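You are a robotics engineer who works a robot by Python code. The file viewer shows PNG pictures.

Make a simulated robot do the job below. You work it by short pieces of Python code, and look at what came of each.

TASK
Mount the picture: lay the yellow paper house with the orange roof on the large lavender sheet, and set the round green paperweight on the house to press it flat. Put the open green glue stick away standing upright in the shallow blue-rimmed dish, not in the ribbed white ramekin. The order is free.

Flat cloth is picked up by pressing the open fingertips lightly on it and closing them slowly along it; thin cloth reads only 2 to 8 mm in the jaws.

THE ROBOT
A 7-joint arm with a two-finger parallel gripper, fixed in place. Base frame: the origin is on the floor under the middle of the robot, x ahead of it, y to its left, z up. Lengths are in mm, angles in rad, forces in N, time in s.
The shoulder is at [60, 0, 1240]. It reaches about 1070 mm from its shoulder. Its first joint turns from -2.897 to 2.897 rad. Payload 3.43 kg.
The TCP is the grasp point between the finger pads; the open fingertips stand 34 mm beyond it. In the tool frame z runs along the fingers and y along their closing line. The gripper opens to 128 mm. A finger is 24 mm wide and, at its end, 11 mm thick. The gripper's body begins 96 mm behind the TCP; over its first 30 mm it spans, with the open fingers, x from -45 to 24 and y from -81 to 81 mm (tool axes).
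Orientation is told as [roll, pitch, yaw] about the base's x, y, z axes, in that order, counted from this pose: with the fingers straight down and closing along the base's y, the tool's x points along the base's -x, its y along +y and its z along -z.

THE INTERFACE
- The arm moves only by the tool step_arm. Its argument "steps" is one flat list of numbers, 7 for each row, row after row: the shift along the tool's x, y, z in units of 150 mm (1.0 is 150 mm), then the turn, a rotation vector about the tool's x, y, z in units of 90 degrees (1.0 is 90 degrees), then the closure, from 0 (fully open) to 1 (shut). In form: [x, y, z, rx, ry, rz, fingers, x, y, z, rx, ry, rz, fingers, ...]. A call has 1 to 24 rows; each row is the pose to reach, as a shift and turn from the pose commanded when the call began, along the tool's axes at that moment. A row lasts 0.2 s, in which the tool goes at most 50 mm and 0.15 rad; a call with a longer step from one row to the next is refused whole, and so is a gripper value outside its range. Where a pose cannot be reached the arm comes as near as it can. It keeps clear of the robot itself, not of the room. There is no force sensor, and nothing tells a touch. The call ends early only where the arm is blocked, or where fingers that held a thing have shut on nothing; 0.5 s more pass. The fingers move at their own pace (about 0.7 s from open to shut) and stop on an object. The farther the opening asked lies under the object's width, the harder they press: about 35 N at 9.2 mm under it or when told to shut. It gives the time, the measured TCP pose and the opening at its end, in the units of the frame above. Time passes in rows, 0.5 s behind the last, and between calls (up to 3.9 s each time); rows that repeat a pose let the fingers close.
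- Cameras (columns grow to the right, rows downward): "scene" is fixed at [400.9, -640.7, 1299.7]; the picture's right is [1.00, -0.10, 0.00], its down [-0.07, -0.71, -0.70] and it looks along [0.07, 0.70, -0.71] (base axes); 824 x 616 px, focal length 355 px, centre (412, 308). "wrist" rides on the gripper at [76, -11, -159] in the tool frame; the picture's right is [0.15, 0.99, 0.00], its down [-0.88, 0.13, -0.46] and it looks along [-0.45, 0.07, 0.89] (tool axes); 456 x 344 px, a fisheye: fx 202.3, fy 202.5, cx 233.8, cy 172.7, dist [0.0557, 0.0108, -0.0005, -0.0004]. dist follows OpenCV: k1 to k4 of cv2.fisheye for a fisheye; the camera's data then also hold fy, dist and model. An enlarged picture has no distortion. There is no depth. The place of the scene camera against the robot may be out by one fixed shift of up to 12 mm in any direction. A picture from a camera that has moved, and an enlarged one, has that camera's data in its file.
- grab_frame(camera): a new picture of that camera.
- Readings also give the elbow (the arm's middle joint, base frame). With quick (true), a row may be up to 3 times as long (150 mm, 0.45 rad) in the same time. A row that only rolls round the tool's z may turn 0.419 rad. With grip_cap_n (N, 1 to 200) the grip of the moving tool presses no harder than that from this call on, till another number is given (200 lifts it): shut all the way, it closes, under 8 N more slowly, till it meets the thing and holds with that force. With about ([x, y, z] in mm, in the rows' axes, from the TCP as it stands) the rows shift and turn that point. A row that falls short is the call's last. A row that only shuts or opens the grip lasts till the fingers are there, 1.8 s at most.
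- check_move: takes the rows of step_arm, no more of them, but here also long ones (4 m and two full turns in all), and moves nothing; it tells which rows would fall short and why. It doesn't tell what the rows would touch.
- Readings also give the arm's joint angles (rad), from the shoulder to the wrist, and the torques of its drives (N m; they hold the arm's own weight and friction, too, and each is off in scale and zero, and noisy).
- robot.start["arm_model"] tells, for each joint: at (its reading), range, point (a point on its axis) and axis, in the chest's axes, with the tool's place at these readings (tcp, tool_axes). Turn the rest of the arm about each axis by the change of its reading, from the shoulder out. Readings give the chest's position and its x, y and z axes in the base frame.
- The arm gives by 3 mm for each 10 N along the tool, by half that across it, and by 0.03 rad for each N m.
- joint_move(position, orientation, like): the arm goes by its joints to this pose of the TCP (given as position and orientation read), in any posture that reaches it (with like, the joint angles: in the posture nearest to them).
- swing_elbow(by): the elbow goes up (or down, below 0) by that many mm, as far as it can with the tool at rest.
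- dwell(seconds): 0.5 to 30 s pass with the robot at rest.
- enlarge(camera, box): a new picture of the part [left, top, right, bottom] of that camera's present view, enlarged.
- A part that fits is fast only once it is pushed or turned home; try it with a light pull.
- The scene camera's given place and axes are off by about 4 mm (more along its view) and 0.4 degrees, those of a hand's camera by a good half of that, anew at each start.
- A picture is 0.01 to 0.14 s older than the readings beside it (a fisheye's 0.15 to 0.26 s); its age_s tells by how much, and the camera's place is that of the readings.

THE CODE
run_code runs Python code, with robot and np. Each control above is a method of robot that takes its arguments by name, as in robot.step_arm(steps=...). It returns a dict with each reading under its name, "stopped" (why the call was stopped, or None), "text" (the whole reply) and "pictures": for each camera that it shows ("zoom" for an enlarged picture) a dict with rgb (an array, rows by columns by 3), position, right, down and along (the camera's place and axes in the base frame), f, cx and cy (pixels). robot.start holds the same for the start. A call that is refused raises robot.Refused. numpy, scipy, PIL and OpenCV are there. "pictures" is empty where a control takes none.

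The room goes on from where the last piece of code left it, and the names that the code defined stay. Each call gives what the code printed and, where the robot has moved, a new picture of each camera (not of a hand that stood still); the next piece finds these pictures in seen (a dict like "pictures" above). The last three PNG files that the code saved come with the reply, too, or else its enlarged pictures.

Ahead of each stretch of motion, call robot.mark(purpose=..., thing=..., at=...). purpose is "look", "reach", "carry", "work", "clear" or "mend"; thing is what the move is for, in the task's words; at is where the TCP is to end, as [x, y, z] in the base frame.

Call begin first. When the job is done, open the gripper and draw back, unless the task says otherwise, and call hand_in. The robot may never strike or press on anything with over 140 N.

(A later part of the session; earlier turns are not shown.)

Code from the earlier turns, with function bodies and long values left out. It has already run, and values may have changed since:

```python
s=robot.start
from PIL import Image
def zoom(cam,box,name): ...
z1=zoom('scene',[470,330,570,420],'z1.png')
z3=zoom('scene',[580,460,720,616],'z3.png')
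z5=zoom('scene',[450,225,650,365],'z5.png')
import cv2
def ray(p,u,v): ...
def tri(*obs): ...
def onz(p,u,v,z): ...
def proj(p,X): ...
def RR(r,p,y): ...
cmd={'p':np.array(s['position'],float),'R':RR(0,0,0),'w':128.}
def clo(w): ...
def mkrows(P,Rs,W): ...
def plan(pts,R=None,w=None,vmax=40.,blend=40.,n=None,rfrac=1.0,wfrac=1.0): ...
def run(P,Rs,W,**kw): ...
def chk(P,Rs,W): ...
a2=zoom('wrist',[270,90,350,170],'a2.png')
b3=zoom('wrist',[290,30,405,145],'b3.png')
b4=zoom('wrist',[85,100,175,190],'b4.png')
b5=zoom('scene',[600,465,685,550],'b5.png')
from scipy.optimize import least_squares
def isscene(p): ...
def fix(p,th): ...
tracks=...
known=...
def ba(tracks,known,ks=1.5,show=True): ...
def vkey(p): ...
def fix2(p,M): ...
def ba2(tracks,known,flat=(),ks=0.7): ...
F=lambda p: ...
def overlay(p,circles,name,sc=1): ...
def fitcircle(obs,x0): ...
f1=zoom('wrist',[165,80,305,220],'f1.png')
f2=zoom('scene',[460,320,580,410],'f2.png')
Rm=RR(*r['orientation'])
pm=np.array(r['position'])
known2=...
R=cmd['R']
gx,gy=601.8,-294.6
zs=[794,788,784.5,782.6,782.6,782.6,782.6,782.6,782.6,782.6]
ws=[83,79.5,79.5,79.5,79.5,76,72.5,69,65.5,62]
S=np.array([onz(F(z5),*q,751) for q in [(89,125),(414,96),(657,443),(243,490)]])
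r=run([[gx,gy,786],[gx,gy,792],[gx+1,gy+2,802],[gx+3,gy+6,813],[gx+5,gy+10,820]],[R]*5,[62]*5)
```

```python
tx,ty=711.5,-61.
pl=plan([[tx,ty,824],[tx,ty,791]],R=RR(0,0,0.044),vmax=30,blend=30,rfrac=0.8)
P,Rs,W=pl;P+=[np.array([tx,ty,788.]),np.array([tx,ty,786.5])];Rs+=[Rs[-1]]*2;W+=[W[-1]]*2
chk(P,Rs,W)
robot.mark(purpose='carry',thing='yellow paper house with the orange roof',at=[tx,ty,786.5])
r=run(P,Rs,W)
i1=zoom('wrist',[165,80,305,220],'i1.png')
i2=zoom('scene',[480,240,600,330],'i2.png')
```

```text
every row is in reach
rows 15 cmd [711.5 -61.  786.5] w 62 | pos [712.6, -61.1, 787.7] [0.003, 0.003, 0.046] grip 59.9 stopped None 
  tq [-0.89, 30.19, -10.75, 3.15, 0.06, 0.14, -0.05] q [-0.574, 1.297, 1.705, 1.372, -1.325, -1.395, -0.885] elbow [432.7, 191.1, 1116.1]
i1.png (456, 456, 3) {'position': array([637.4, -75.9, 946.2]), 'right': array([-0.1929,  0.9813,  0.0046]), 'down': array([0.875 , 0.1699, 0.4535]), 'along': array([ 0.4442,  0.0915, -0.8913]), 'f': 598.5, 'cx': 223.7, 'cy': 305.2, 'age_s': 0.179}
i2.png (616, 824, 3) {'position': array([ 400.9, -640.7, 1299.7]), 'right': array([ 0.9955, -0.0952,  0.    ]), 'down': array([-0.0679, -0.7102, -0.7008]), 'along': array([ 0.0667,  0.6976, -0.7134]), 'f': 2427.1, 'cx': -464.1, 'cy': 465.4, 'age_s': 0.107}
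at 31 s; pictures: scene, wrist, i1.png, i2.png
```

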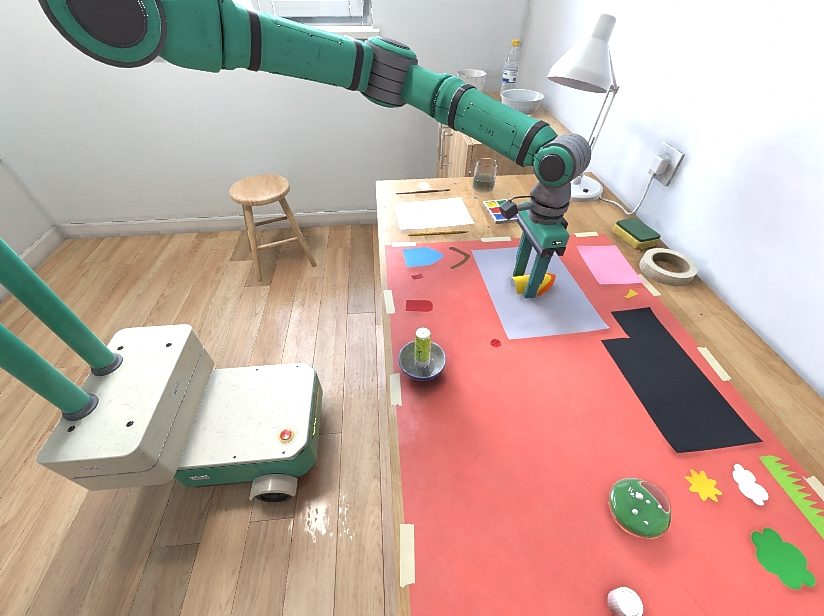

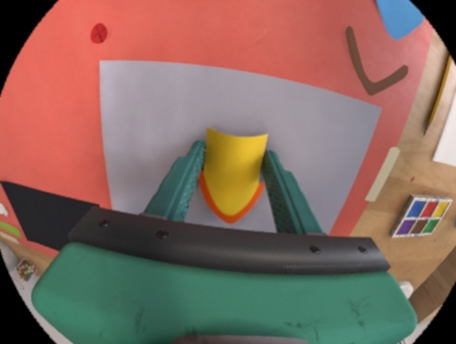

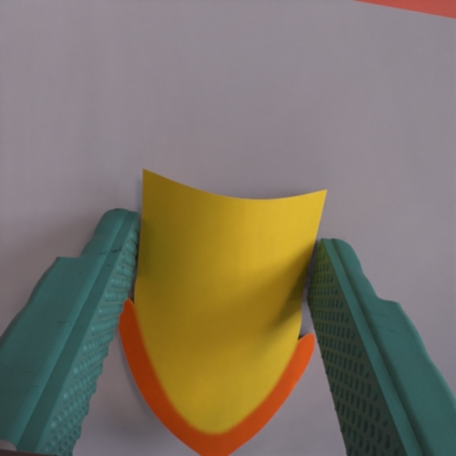

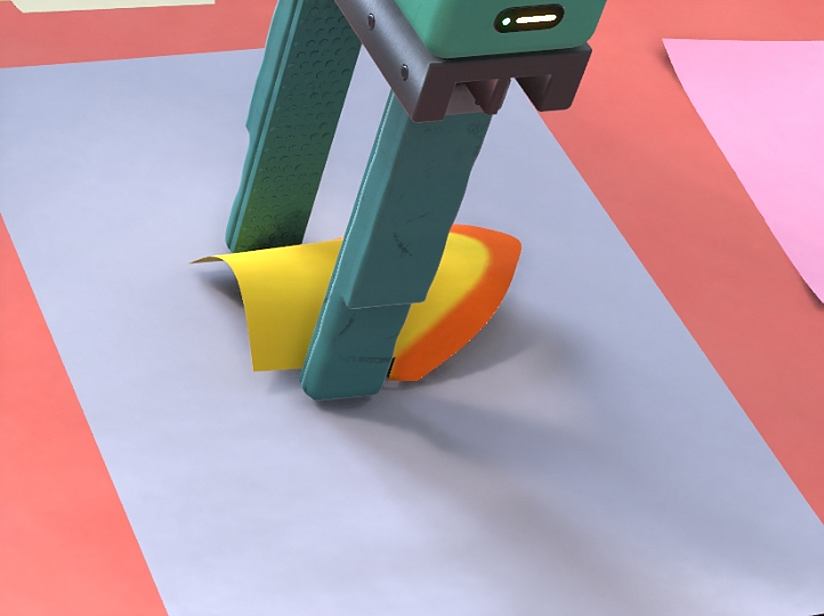

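```python
p0=cmd['p'].copy();R=cmd['R']
robot.mark(purpose='clear',thing='yellow paper house with the orange roof',at=[tx,ty,840])
dz=[-.3,-.6,-.3,0,1,4,14,30,45,53.5];ws=[66,70,74,79,86,94,100,104,104,104]
r=run([p0+[0,0,d] for d in dz],[R]*len(dz),ws)
j1=zoom('wrist',[165,70,305,210],'j1.png')
j2=zoom('scene',[480,240,600,330],'j2.png')
sil=[(b5,*q) for q in [(167,265),(182,180),(240,115),(320,93),(420,108),(500,147),(570,213),(612,295),(619,370),(595,460),(530,518),(455,533),(370,518),(280,466),(215,395),(178,325)]]+[(b4,*q) for q in [(103,250),(118,195),(160,143),(232,121),(300,133),(360,172),(393,245),(375,308),(325,356),(255,373),(180,358),(125,313)]]
def resE(x):
    o=[];Sx=np.array([1/x[3],1/x[3],1/x[4]])
    for p,u,v in sil:
        oo,d=ray(F(p),u,v);a=(oo-x[:3])*Sx;b=d*Sx;b/=np.linalg.norm(b);o.append((np.linalg.norm(np.cross(a,b))-1)*x[3])
    return o
sol=least_squares(resE,[715,-528,770,37,22]);print(sol.x.round(1),sol.fun.round(1))
```

```text
rows 10 cmd [711.5 -61.  840. ] w 104 | pos [710.7, -60.7, 841.7] [0.003, 0.001, 0.046] grip 104.0 stopped None 
  tq [-0.69, 30.81, -11.48, 2.44, -0.04, 0.06, 0.03] q [-0.592, 1.363, 1.667, 1.435, -1.375, -1.452, -0.913] elbow [434.9, 201.4, 1143.7]
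j1.png (456, 456, 3) {'position': array([ 635.5,  -75.4, 1000.5]), 'right': array([-0.1926,  0.9812,  0.0046]), 'down': array([0.875 , 0.1697, 0.4534]), 'along': array([ 0.4441,  0.0913, -0.8914]), 'f': 589.8, 'cx': 223.6, 'cy': 338.3, 'age_s': 0.204}
j2.png (616, 824, 3) {'position': array([ 400.9, -640.7, 1299.7]), 'right': array([ 0.9955, -0.0952,  0.    ]), 'down': array([-0.0679, -0.7102, -0.7008]), 'along': array([ 0.0667,  0.6976, -0.7134]), 'f': 2427.1, 'cx': -464.1, 'cy': 465.4, 'age_s': 0.099}
[ 712.4 -523.6  774.5   34.2   36.9] [-0.   0.3  0.5  0.  -0.3  0.1  0.3  0.1 -0.5 -0.   0.5  0.4  0.2 -0.3 -0.5 -0.1 -0.  -0.8  0.1  0.1 -0.2  0.1  0.3 -0.6 -0.3 -0.2  0.3  0.4]
at 34 s; pictures: scene, wrist, j1.png, j2.png
```

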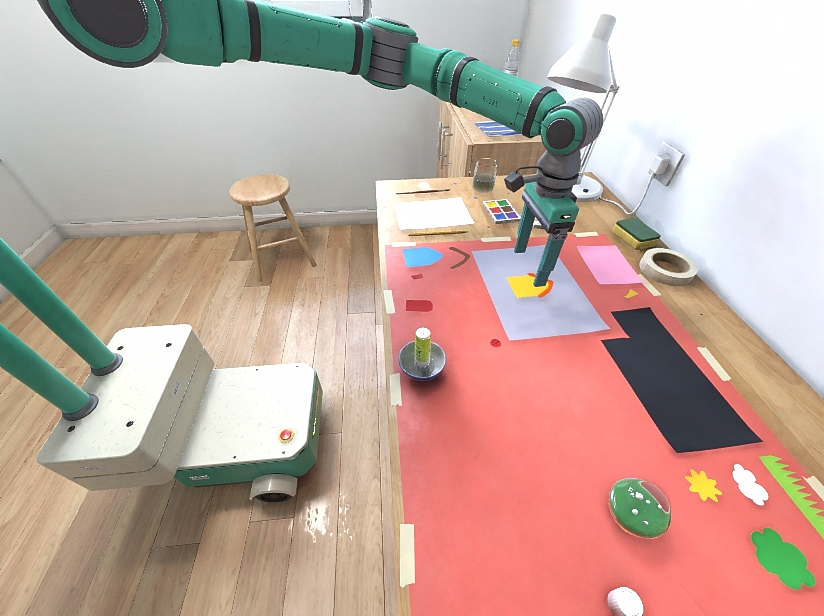

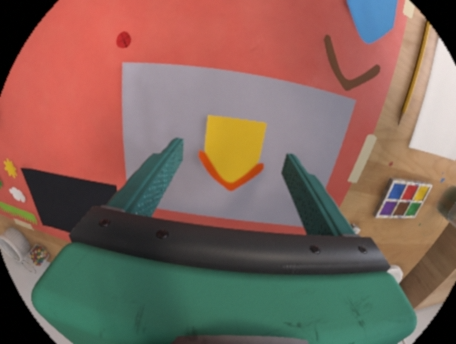

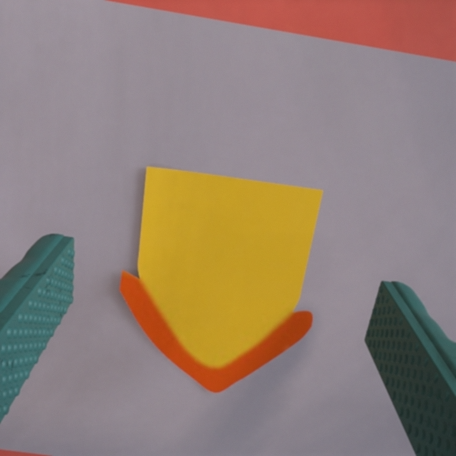

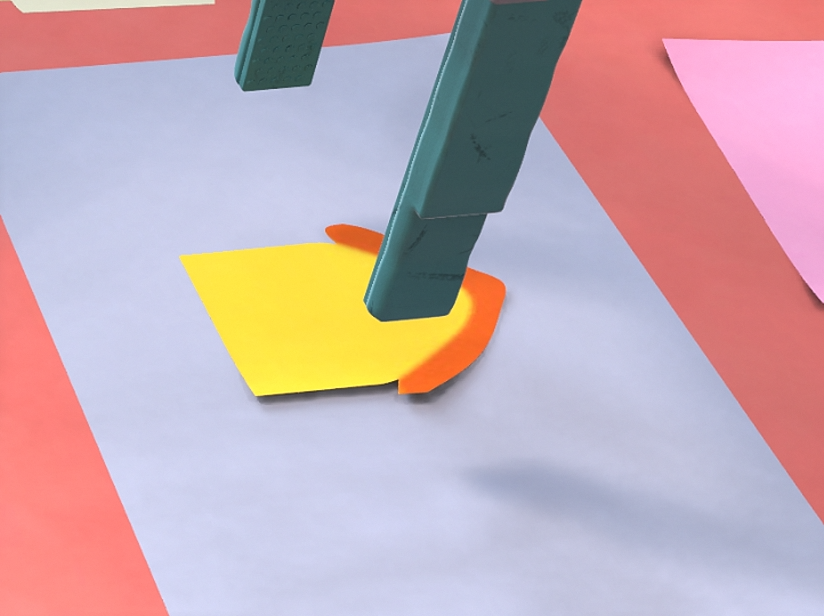

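```python
hp=np.array([onz(F(j1),*q,751.5) for q in [(147,166),(138,274),(123,271),(120,290),(165,355),(216,393),(275,355),(312,325),(310,312),(298,312),(323,190)]])
m=cv2.moments(hp[:,:2].astype(np.float32));hc=np.array([m['m10'],m['m01']])/m['m00'];print(hp,hc)
print(tri((F(j1),147,166),(F(j2),257,396)),tri((F(j1),323,190),(F(j2),179,256)))
pw=sol.x[:3].copy()
Rg=RR(0,-0.35,-0.4);tg=pw-18.7*Rg[:,2];print(tg)
pre=tg-95*Rg[:,2]
pl=plan([[690,-400,pre[2]],pre,tg],R=Rg,w=100,vmax=42,blend=35,rfrac=0.75)
for p in pl[0]:print(p.round(0),end='')
chk(*pl)
```

```text
[[ 684.4  -98.9  751.5]
 [ 731.4  -96.5  751.5]
 [ 731.2 -103.2  751.5]
 [ 740.4 -103.5  751.5]
 [ 769.3  -78.9  751.5]
 [ 785.4  -51.4  751.5]
 [ 759.4  -27.9  751.5]
 [ 740.8  -14.8  751.5]
 [ 734.7  -17.4  751.5]
 [ 735.7  -22.8  751.5]
 [ 680.2  -26.3  751.5]] [727.10535573 -59.75119181]
(array([685. , -99. , 751.4]), [0.5, 0.5]) (array([681.2, -25.7, 748.1]), [0.4, 0.4])
[ 706.49676698 -521.13548042  792.11365287]
[711. -65. 841.][710. -79. 842.][ 709. -100.  845.][ 707. -131.  849.][ 705. -169.  853.][ 702. -208.  858.][ 700. -248.  863.][ 697. -287.  868.][ 695. -326.  872.][ 692. -365.  877.][ 689. -405.  881.][ 685. -444.  881.][ 680. -483.  881.][ 685. -511.  858.][ 694. -516.  829.][ 701. -519.  808.][ 705. -521.  796.][ 706. -521.  792.]every row is in reach
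at 34 s; pictures: scene, wrist
```

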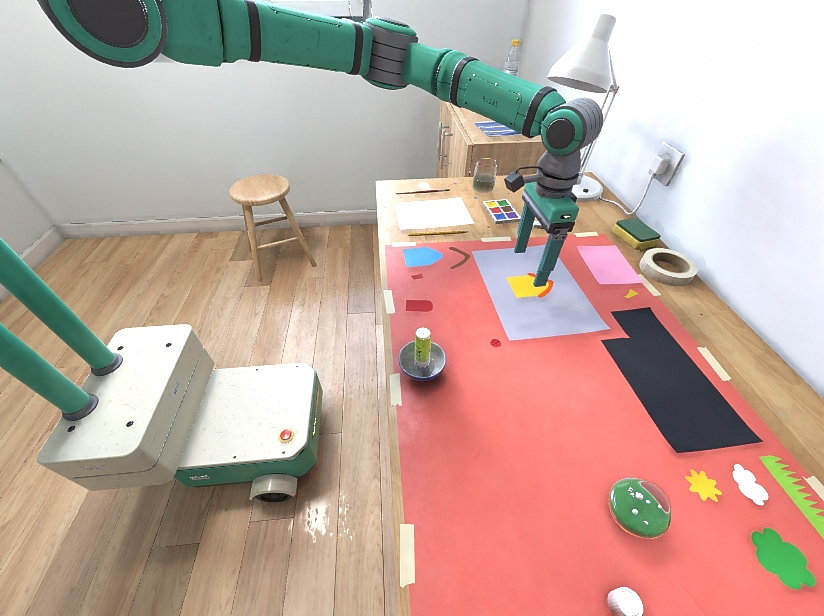

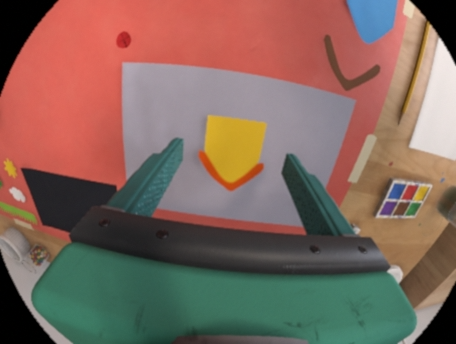

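```python
pl=plan([[690,-400,pre[2]],pre,tg],R=Rg,w=100,vmax=36,blend=35,rfrac=0.75)
robot.mark(purpose='reach',thing='round green paperweight',at=list(map(float,tg)))
r=run(*pl)
k1=zoom('wrist',[160,85,310,235],'k1.png')
k2=zoom('scene',[570,440,710,570],'k2.png')
```

```text
rows 20 cmd [ 706.5 -521.1  792.1] w 100 | pos [707.2, -519.0, 792.1] [-0.002, -0.351, -0.397] grip 100.5 stopped None 
  tq [-1.2, 34.89, -8.06, 2.6, 0.43, 0.54, -0.08] q [0.279, 1.293, 1.627, 0.878, -1.117, -1.115, -0.878] elbow [447.8, -153.6, 1117.9]
k1.png (456, 456, 3) {'position': array([ 586.4, -479.7,  915.9]), 'right': array([ 0.2569,  0.9652, -0.0506]), 'down': array([ 0.6691, -0.1398,  0.7299]), 'along': array([ 0.6975, -0.2213, -0.6817]), 'f': 559.5, 'cx': 223.8, 'cy': 269.0, 'age_s': 0.202}
k2.png (616, 824, 3) {'position': array([ 400.9, -640.7, 1299.7]), 'right': array([ 0.9955, -0.0952,  0.    ]), 'down': array([-0.0679, -0.7102, -0.7008]), 'along': array([ 0.0667,  0.6976, -0.7134]), 'f': 1680.3, 'cx': -668.4, 'cy': -625.5, 'age_s': 0.097}
at 38 s; pictures: scene, wrist, k1.png, k2.png
```

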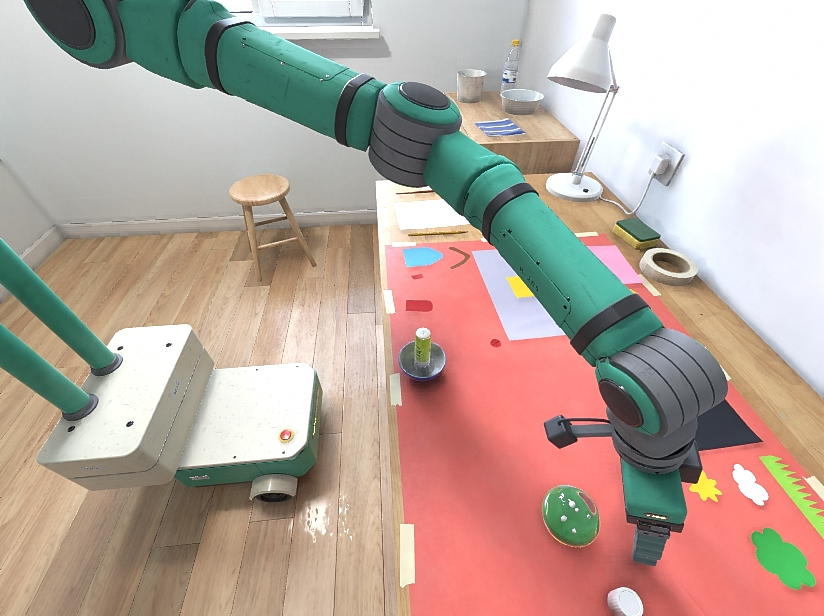

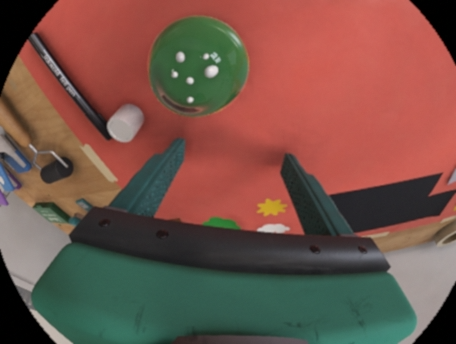

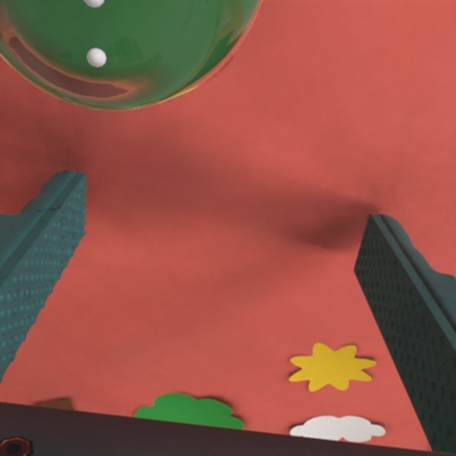

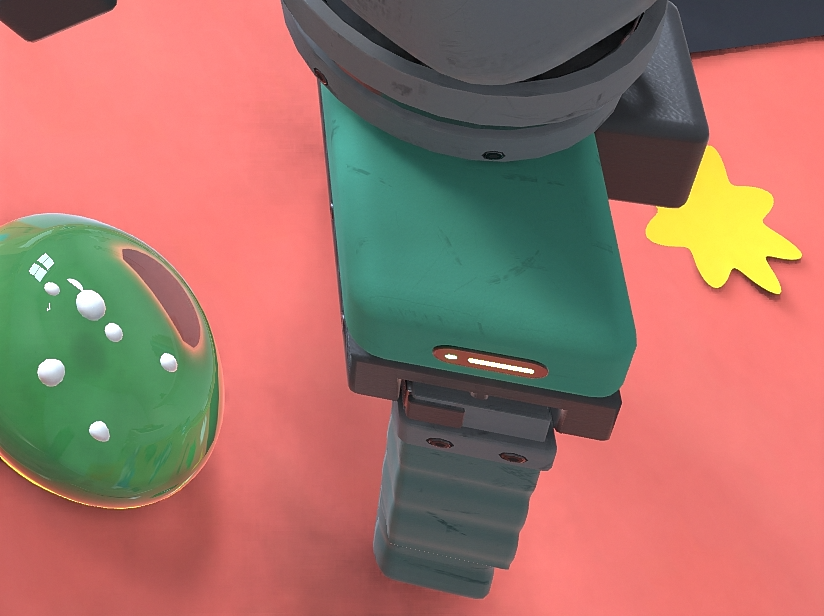

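```python
l1=zoom('wrist',[135,5,265,130],'l1.png')
l2=zoom('scene',[530,475,615,560],'l2.png')
im=robot.grab_frame(camera='scene')['pictures']['scene']['rgb']
d=np.abs(im.astype(int)-s['pictures']['scene']['rgb'].astype(int)).clip(0,85)*3
Image.fromarray(d.astype(np.uint8)).save('diff.png')
print(r['text'])
```

```text
l1.png (456, 456, 3) {'position': array([ 586.4, -479.7,  915.9]), 'right': array([ 0.2569,  0.9652, -0.0506]), 'down': array([ 0.6691, -0.1398,  0.7299]), 'along': array([ 0.6975, -0.2213, -0.6817]), 'f': 506.9, 'cx': 345.7, 'cy': 564.8, 'age_s': 0.202}
l2.png (616, 824, 3) {'position': array([ 400.9, -640.7, 1299.7]), 'right': array([ 0.9955, -0.0952,  0.    ]), 'down': array([-0.0679, -0.7102, -0.7008]), 'along': array([ 0.0667,  0.6976, -0.7134]), 'f': 2569.9, 'cx': -751.2, 'cy': -1210.3, 'age_s': 0.097}
clock: 38.3
position: [707.2, -519.0, 792.1]
orientation: [-0.002, -0.351, -0.397]
gripper_width: 100.5
joint angles: [0.279, 1.293, 1.627, 0.878, -1.117, -1.115, -0.878]
joint torques: [-1.2, 34.89, -8.06, 2.6, 0.43, 0.54, -0.08]
elbow: [447.8, -153.6, 1117.9]
joints allow a turn about the tool's z of: [3.84, -2.269]
chest position: [60.2, -0.2, 1239.6]
chest axes: [[1.0, 0.0001, 0.0], [-0.0001, 1.0, 0.0001], [0.0, -0.0001, 1.0]]
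at 38 s; pictures: l1.png, l2.png, diff.png
```

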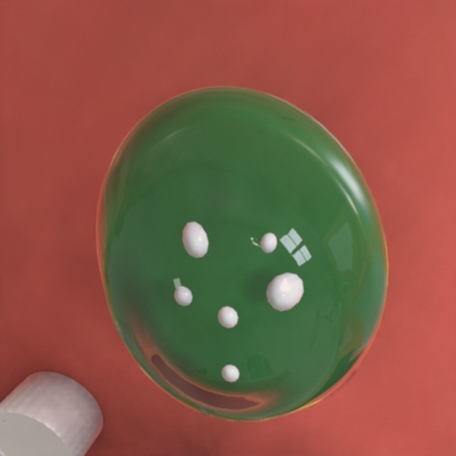

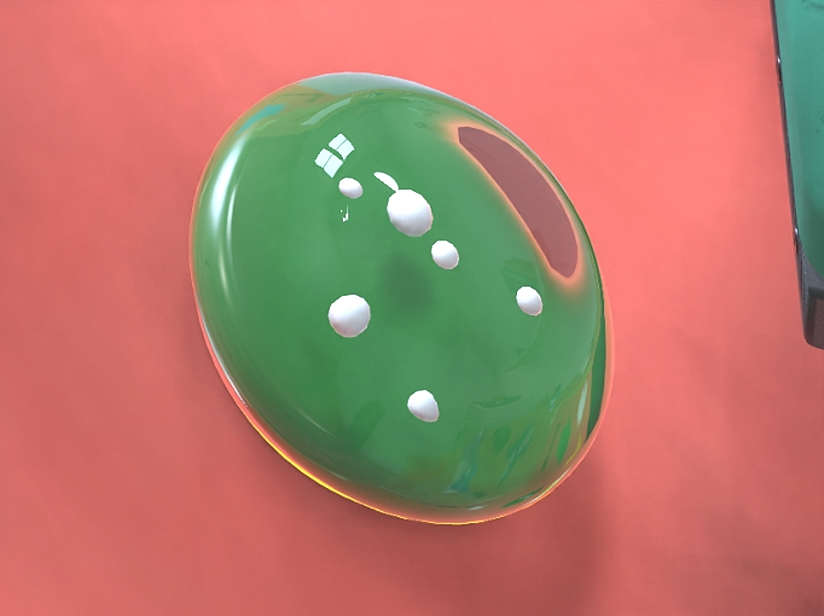

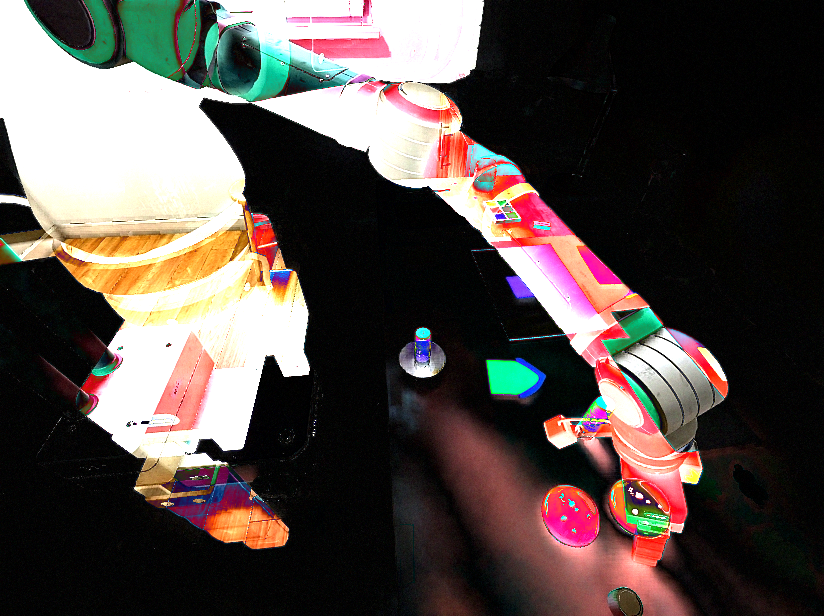

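```python
sil=[(l2,*q) for q in [(190,250),(207,165),(262,97),(345,71),(440,91),(520,140),(580,220),(610,305),(612,385),(580,466),(520,513),(455,525),(370,508),(290,464),(230,393),(198,315)]]+[(l1,*q) for q in [(97,225),(110,160),(155,107),(220,86),(290,103),(350,155),(380,220),(388,275),(370,347),(320,402),(250,421),(180,404),(127,354),(104,290)]]
sol2=least_squares(resE,[625,-525,774,34,36]);print(sol2.x.round(1),sol2.fun.round(1))
sol3=least_squares(lambda x:resE(np.r_[x,sol.x[2:]]),[625,-525]);print(sol3.x.round(1),sol3.fun.round(1))
print('cap',[onz(F(z3),331,567,z) for z in (775,780,785)], onz(F(seen['wrist']),120,130,780))
```

```text
[ 619.7 -523.9  773.1   35.1   32.8] [-0.6 -0.5 -0.  -0.  -0.4  0.1 -0.3 -0.3 -0.   0.4  0.3 -0.  -0.4  0.2 -0.  -0.4 -0.7  0.2  0.4  0.5  0.5  0.6  0.2  0.3 -0.1 -0.5 -0.3  1.   0.8 -0.9]
[ 618.9 -523.7] [-0.5 -0.2  0.2 -0.1 -0.8 -0.3 -0.4  0.1  0.9  1.7  1.7  1.1  0.4  0.6  0.1 -0.3 -1.1  0.1  0.5  0.7  0.8  1.   0.9  1.2  0.7 -0.1 -0.7 -0.1 -0.2 -1.5]
cap [array([ 649.1, -615.7,  775. ]), array([ 646.7, -615.9,  780. ]), array([ 644.3, -616.1,  785. ])] [ 645.7 -608.6  780. ]
at 38 s; pictures: none, as the robot has not moved
```

```python
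pw=np.array([619.5,-524.3,773.8]);tg=pw-18.7*Rg[:,2];print(tg)
p0=cmd['p'].copy()
pl=plan([p0+[-18,0,48],tg+[0,0,48],tg],w=98,vmax=28,blend=30)
chk(*pl)
robot.mark(purpose='mend',thing='round green paperweight',at=list(map(float,tg)))
r=run(*pl)
m1=zoom('wrist',[160,85,310,235],'m1.png')
m2=zoom('scene',[510,450,660,600],'m2.png')
```

```text
[ 613.59398283 -521.80297599  791.36626973]
every row is in reach
rows 8 cmd [ 613.6 -521.8  791.4] w 98 | pos [614.0, -520.8, 791.7] [-0.002, -0.357, -0.397] grip 97.6 stopped None 
  tq [-1.43, 32.42, -10.67, 3.03, 0.36, 0.29, 0.01] q [0.185, 1.299, 1.712, 1.258, -1.014, -1.204, -1.187] elbow [464.3, -113.8, 1117.4]
m1.png (456, 456, 3) {'position': array([ 492. , -480.8,  914.8]), 'right': array([ 0.2553,  0.9654, -0.053 ]), 'down': array([ 0.6656, -0.1357,  0.7339]), 'along': array([ 0.7013, -0.2226, -0.6771]), 'f': 559.5, 'cx': 223.8, 'cy': 269.0, 'age_s': 0.192}
m2.png (616, 824, 3) {'position': array([ 400.9, -640.7, 1299.7]), 'right': array([ 0.9955, -0.0952,  0.    ]), 'down': array([-0.0679, -0.7102, -0.7008]), 'along': array([ 0.0667,  0.6976, -0.7134]), 'f': 1456.3, 'cx': -298.5, 'cy': -583.1, 'age_s': 0.054}
at 40 s; pictures: scene, wrist, m1.png, m2.png
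```

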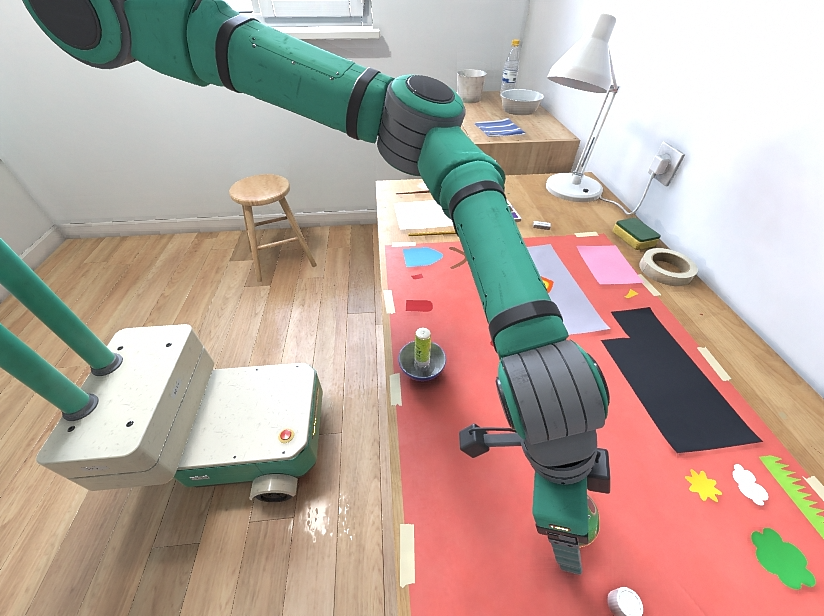

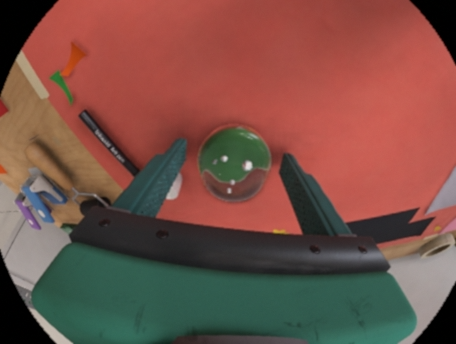

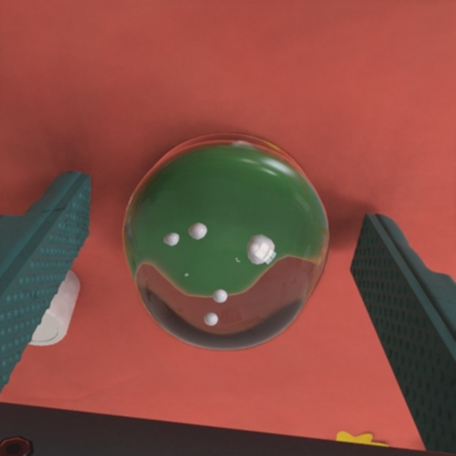

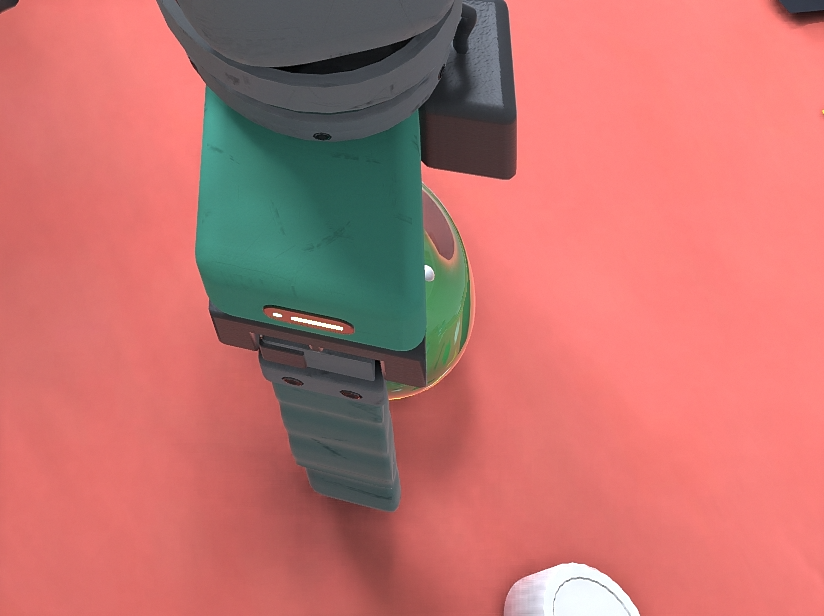

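```python
sil+=[(m1,*q) for q in [(123,235),(140,182),(180,146),(228,133),(280,149),(315,188),(329,240),(315,292),(280,334),(226,351),(170,335),(135,288)]]
sol2=least_squares(resE,[625,-525,774,34,36]);print(sol2.x.round(1),sol2.fun.round(1))
Rm=RR(*r['orientation']);off=Rm.T@(sol2.x[:3]-np.array(r['position']));print('in tool',off)
if abs(off[0])<4 and abs(off[1])<4:
    robot.mark(purpose='reach',thing='round green paperweight',at=list(map(float,tg)))
    r=run([tg],[Rg],[0],grip_cap_n=30)
    n1=zoom('wrist',[160,85,310,235],'n1.png')
```

```text
[ 619.6 -523.7  772.3   34.7   37.8] [-0.9 -0.4  0.2  0.  -0.7 -0.4 -0.6 -0.3  0.3  0.9  0.8  0.2 -0.6 -0.4 -0.7 -1.  -0.6  0.4  0.7  0.7  0.5  0.6  0.4  0.6  0.2 -0.5 -0.8  0.1  0.2 -1.1  0.3
  0.4  0.1  0.4  0.2 -0.2 -0.  -0.5  0.3  0.7  0.9 -0.4]
in tool [ 0.84691973 -0.50646413 20.36855226]
rows 1 cmd [ 613.6 -521.8  791.4] w 0 | pos [614.7, -519.7, 791.1] [-0.003, -0.345, -0.398] grip 69.4 stopped None 
  tq [-1.72, 32.13, -10.52, 1.67, 0.63, -0.03, -0.03] q [0.185, 1.297, 1.707, 1.25, -1.023, -1.204, -1.175] elbow [464.6, -119.0, 1117.4]
n1.png (456, 456, 3) {'position': array([ 493.4, -481.5,  915. ]), 'right': array([ 0.2581,  0.9646, -0.054 ]), 'down': array([ 0.6713, -0.1389,  0.7281]), 'along': array([ 0.6948, -0.2242, -0.6834]), 'f': 559.5, 'cx': 223.8, 'cy': 269.0, 'age_s': 0.18}
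at 42 s; pictures: scene, wrist, n1.png
```

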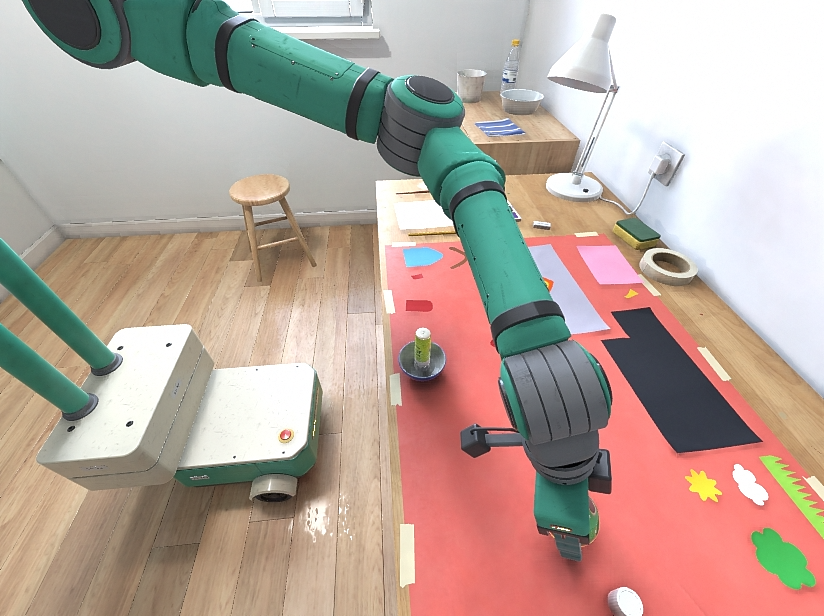

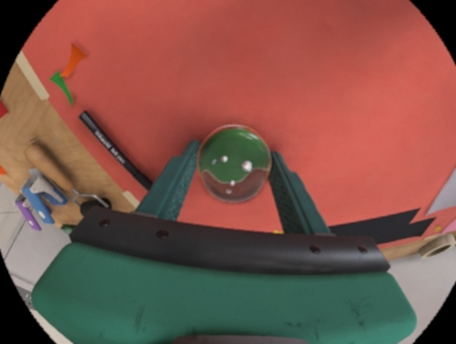

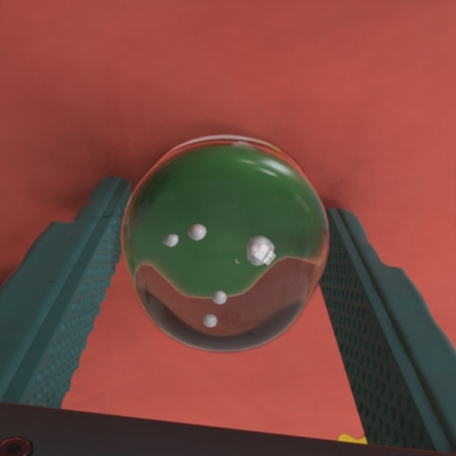

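```python
Rp=RR(0,-0.35,0.05);offt=np.array([0.5,-0.5,19.8])
tp=np.array([727.4,-60.5,0])-Rp@offt;tp[2]=tg[2]+0.3;print(tp)
pl=plan([tg+[0,0,60],tp+[0,0,60],tp+[0,0,24]],R=Rp,vmax=36,blend=35,rfrac=0.9)
chk(*pl)
robot.mark(purpose='carry',thing='round green paperweight',at=list(map(float,tp)))
r=run(*pl)
o1=zoom('wrist',[160,85,310,235],'o1.png')
o2=zoom('scene',[480,240,600,330],'o2.png')
```

```text
[721.06321815 -60.31647774 791.66626973]
every row is in reach
rows 21 cmd [721.1 -60.3 815.7] w 0 | pos [723.4, -60.0, 814.8] [0.0, -0.346, 0.05] grip 69.4 stopped None 
  tq [-1.29, 30.09, -13.58, 3.5, 0.81, 0.48, -0.02] q [-0.689, 1.36, 1.803, 1.674, -1.005, -1.216, -1.175] elbow [413.1, 238.2, 1141.6]
o1.png (456, 456, 3) {'position': array([597.9, -75.7, 938.8]), 'right': array([-0.19  ,  0.9805, -0.0512]), 'down': array([0.6655, 0.1669, 0.7274]), 'along': array([ 0.7218,  0.1041, -0.6843]), 'f': 559.5, 'cx': 223.8, 'cy': 269.0, 'age_s': 0.179}
o2.png (616, 824, 3) {'position': array([ 400.9, -640.7, 1299.7]), 'right': array([ 0.9955, -0.0952,  0.    ]), 'down': array([-0.0679, -0.7102, -0.7008]), 'along': array([ 0.0667,  0.6976, -0.7134]), 'f': 2427.1, 'cx': -464.1, 'cy': 465.4, 'age_s': 0.107}
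at 46 s; pictures: scene, wrist, o1.png, o2.png
```

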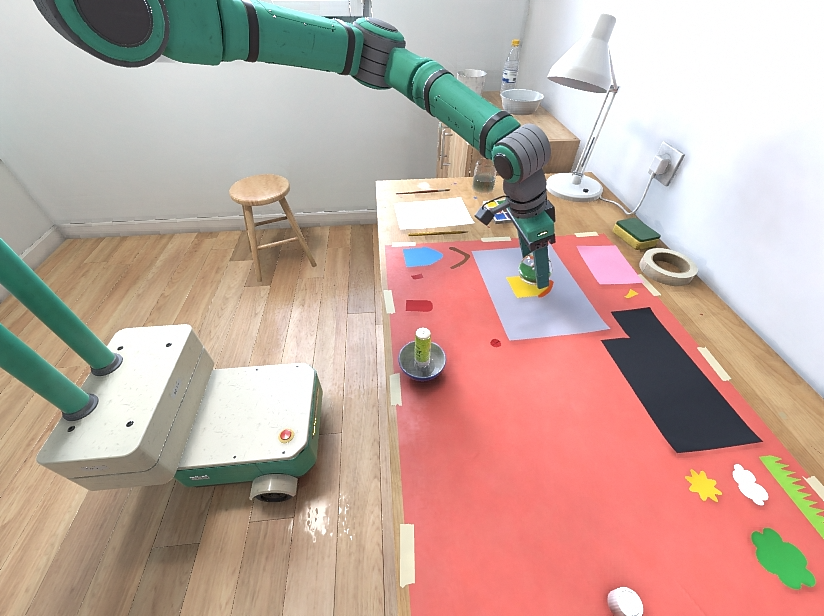

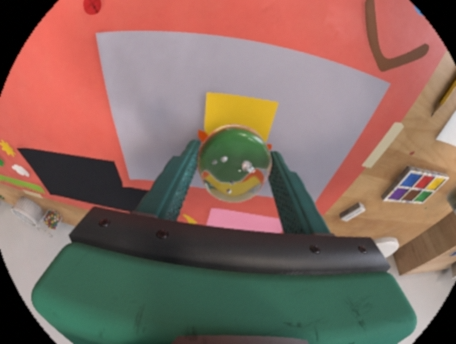

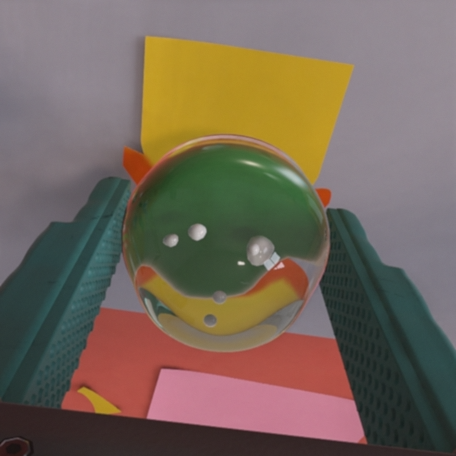

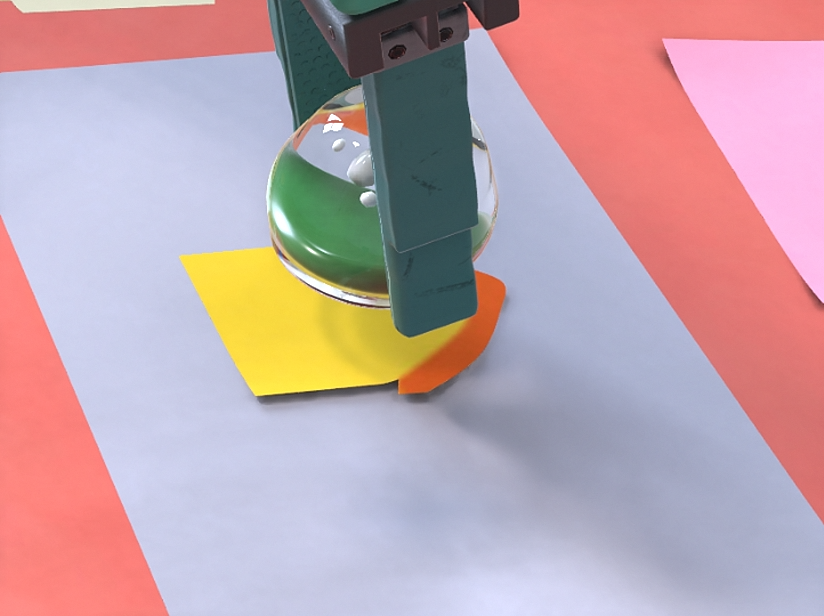

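```python
print(onz(F(o1),145,36,752),onz(F(o1),354,65,750.5))
robot.mark(purpose='carry',thing='round green paperweight',at=[719.5,-61.3,791.3])
zs=[811,803,797,793.8,792.2,791.3]
r=run([[719.5,-61.3,z] for z in zs],[Rp]*6,[0]*6)
p1=zoom('wrist',[160,85,310,235],'p1.png')
p2=zoom('scene',[480,240,600,330],'p2.png')
```

```text
[685.1 -97.6 752. ] [680.6 -26.5 750.5]
rows 6 cmd [719.5 -61.3 791.3] w 0 | pos [720.4, -60.0, 792.3] [0.0, -0.346, 0.05] grip 69.4 stopped None 
  tq [-1.29, 29.96, -13.47, 3.9, 0.76, 0.51, -0.08] q [-0.686, 1.323, 1.822, 1.653, -0.969, -1.199, -1.175] elbow [407.6, 236.9, 1124.3]
p1.png (456, 456, 3) {'position': array([594.7, -76.1, 916.1]), 'right': array([-0.189 ,  0.9808, -0.0493]), 'down': array([0.6661, 0.1649, 0.7275]), 'along': array([ 0.7216,  0.1046, -0.6844]), 'f': 559.5, 'cx': 223.8, 'cy': 269.0, 'age_s': 0.183}
p2.png (616, 824, 3) {'position': array([ 400.9, -640.7, 1299.7]), 'right': array([ 0.9955, -0.0952,  0.    ]), 'down': array([-0.0679, -0.7102, -0.7008]), 'along': array([ 0.0667,  0.6976, -0.7134]), 'f': 2427.1, 'cx': -464.1, 'cy': 465.4, 'age_s': 0.078}
at 47 s; pictures: scene, wrist, p1.png, p2.png
```

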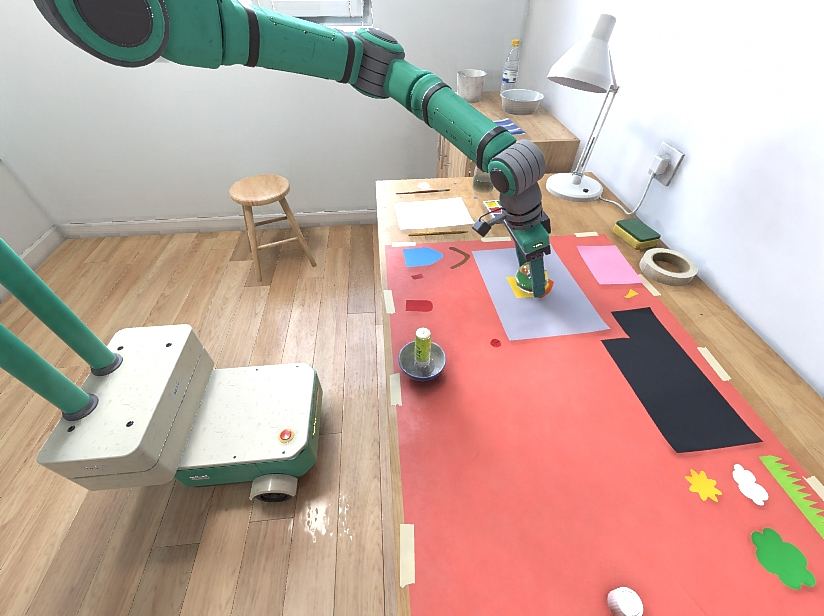

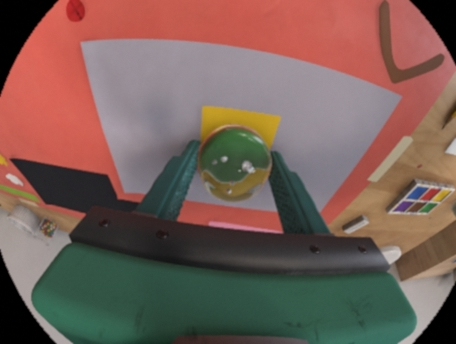

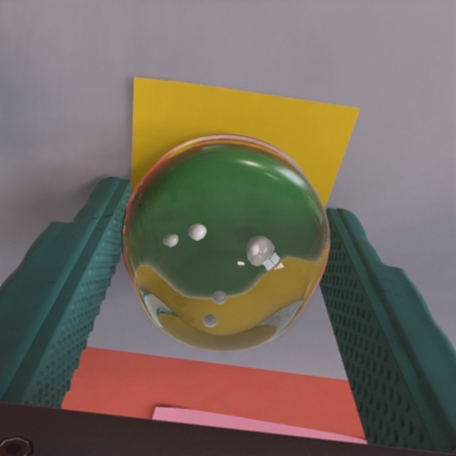

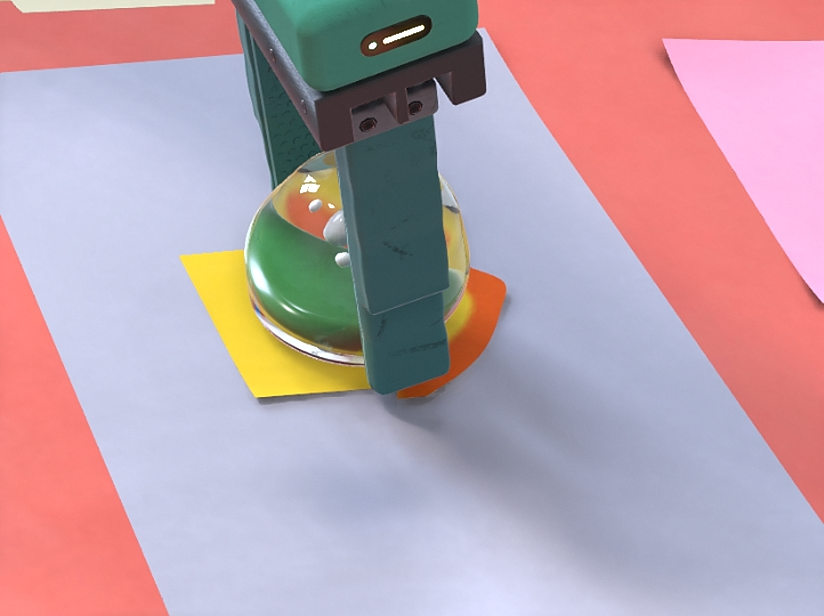

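```python
p0=np.array([719.5,-61.3,790.0]);back=-Rp[:,2]
end=p0+back*150
robot.mark(purpose='clear',thing='round green paperweight',at=list(map(float,end)))
P=[p0+[0,0,.3],p0,p0+[0,0,.3],p0+[0,0,.6],p0+[0,0,1.5]]+[p0+back*d for d in (6,20,45,78,110,136,150)]
W=[0,0,74,86,96]+[102,108,114,120,126,128,128]
r=run(P,[Rp]*len(P),W)
q1=zoom('wrist',[170,80,300,210],'q1.png')
q2=zoom('scene',[460,230,620,350],'q2.png')
q3=zoom('scene',[375,310,475,400],'q3.png')
```

```text
rows 12 cmd [668.1 -63.9 930.9] w 128 | pos [669.5, -63.1, 930.3] [-0.002, -0.354, 0.052] grip 126.3 stopped None 
  tq [-0.37, 26.76, -11.67, 1.67, 0.39, 0.23, -0.01] q [-0.771, 1.489, 1.684, 1.943, -1.115, -1.382, -1.278] elbow [398.2, 274.8, 1200.3]
q1.png (456, 456, 3) {'position': array([ 542.1,  -79.9, 1053.2]), 'right': array([-0.189 ,  0.9805, -0.053 ]), 'down': array([0.6614, 0.167 , 0.7312]), 'along': array([ 0.7259,  0.1032, -0.6801]), 'f': 648.2, 'cx': 223.4, 'cy': 328.4, 'age_s': 0.177}
q2.png (616, 824, 3) {'position': array([ 400.9, -640.7, 1299.7]), 'right': array([ 0.9955, -0.0952,  0.    ]), 'down': array([-0.0679, -0.7102, -0.7008]), 'along': array([ 0.0667,  0.6976, -0.7134]), 'f': 1820.3, 'cx': -245.1, 'cy': 400.4, 'age_s': 0.072}
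q3.png (616, 824, 3) {'position': array([ 400.9, -640.7, 1299.7]), 'right': array([ 0.9955, -0.0952,  0.    ]), 'down': array([-0.0679, -0.7102, -0.7008]), 'along': array([ 0.0667,  0.6976, -0.7134]), 'f': 2427.1, 'cx': 323.0, 'cy': -13.7, 'age_s': 0.072}
at 51 s; pictures: scene, wrist, q1.png, q2.png, q3.png
```

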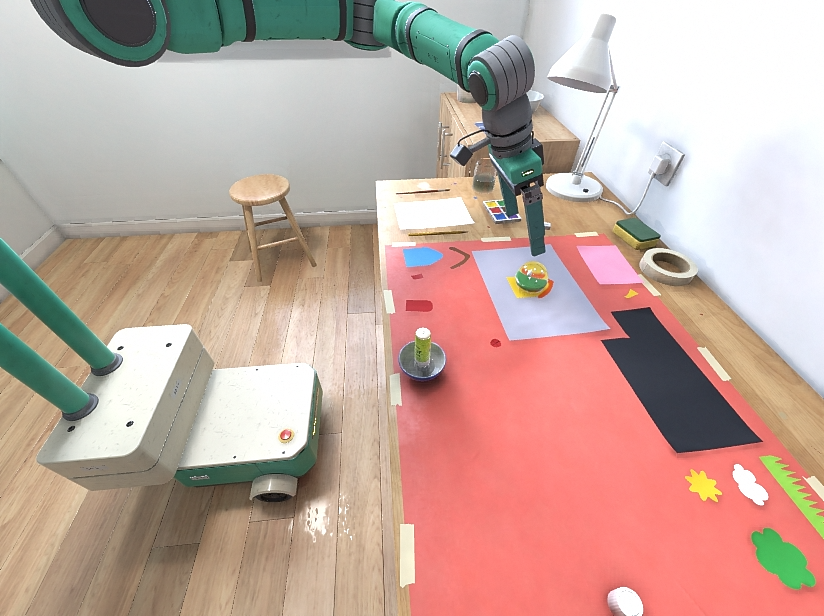

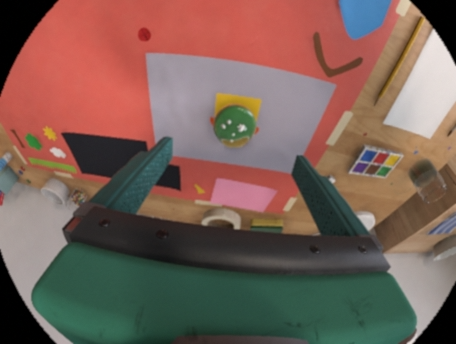

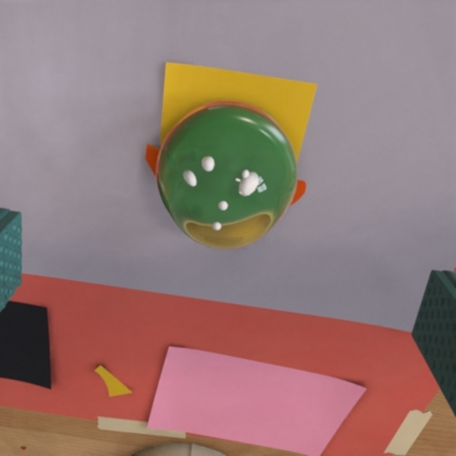

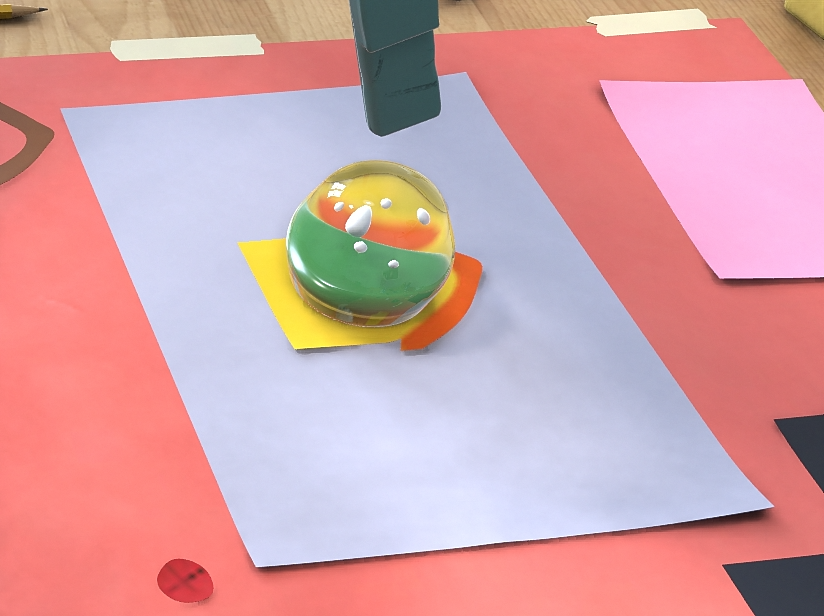

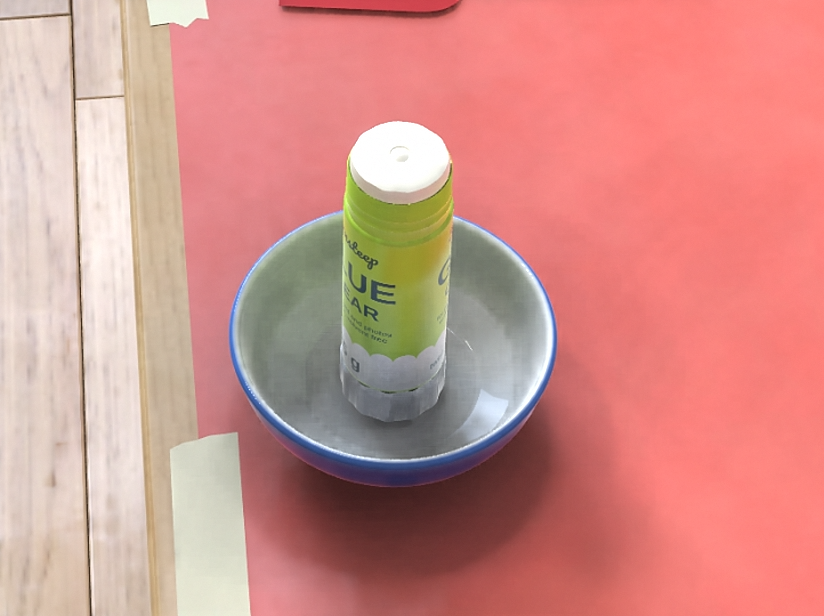

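Request:
hand_in()

```text
Handed in.
```

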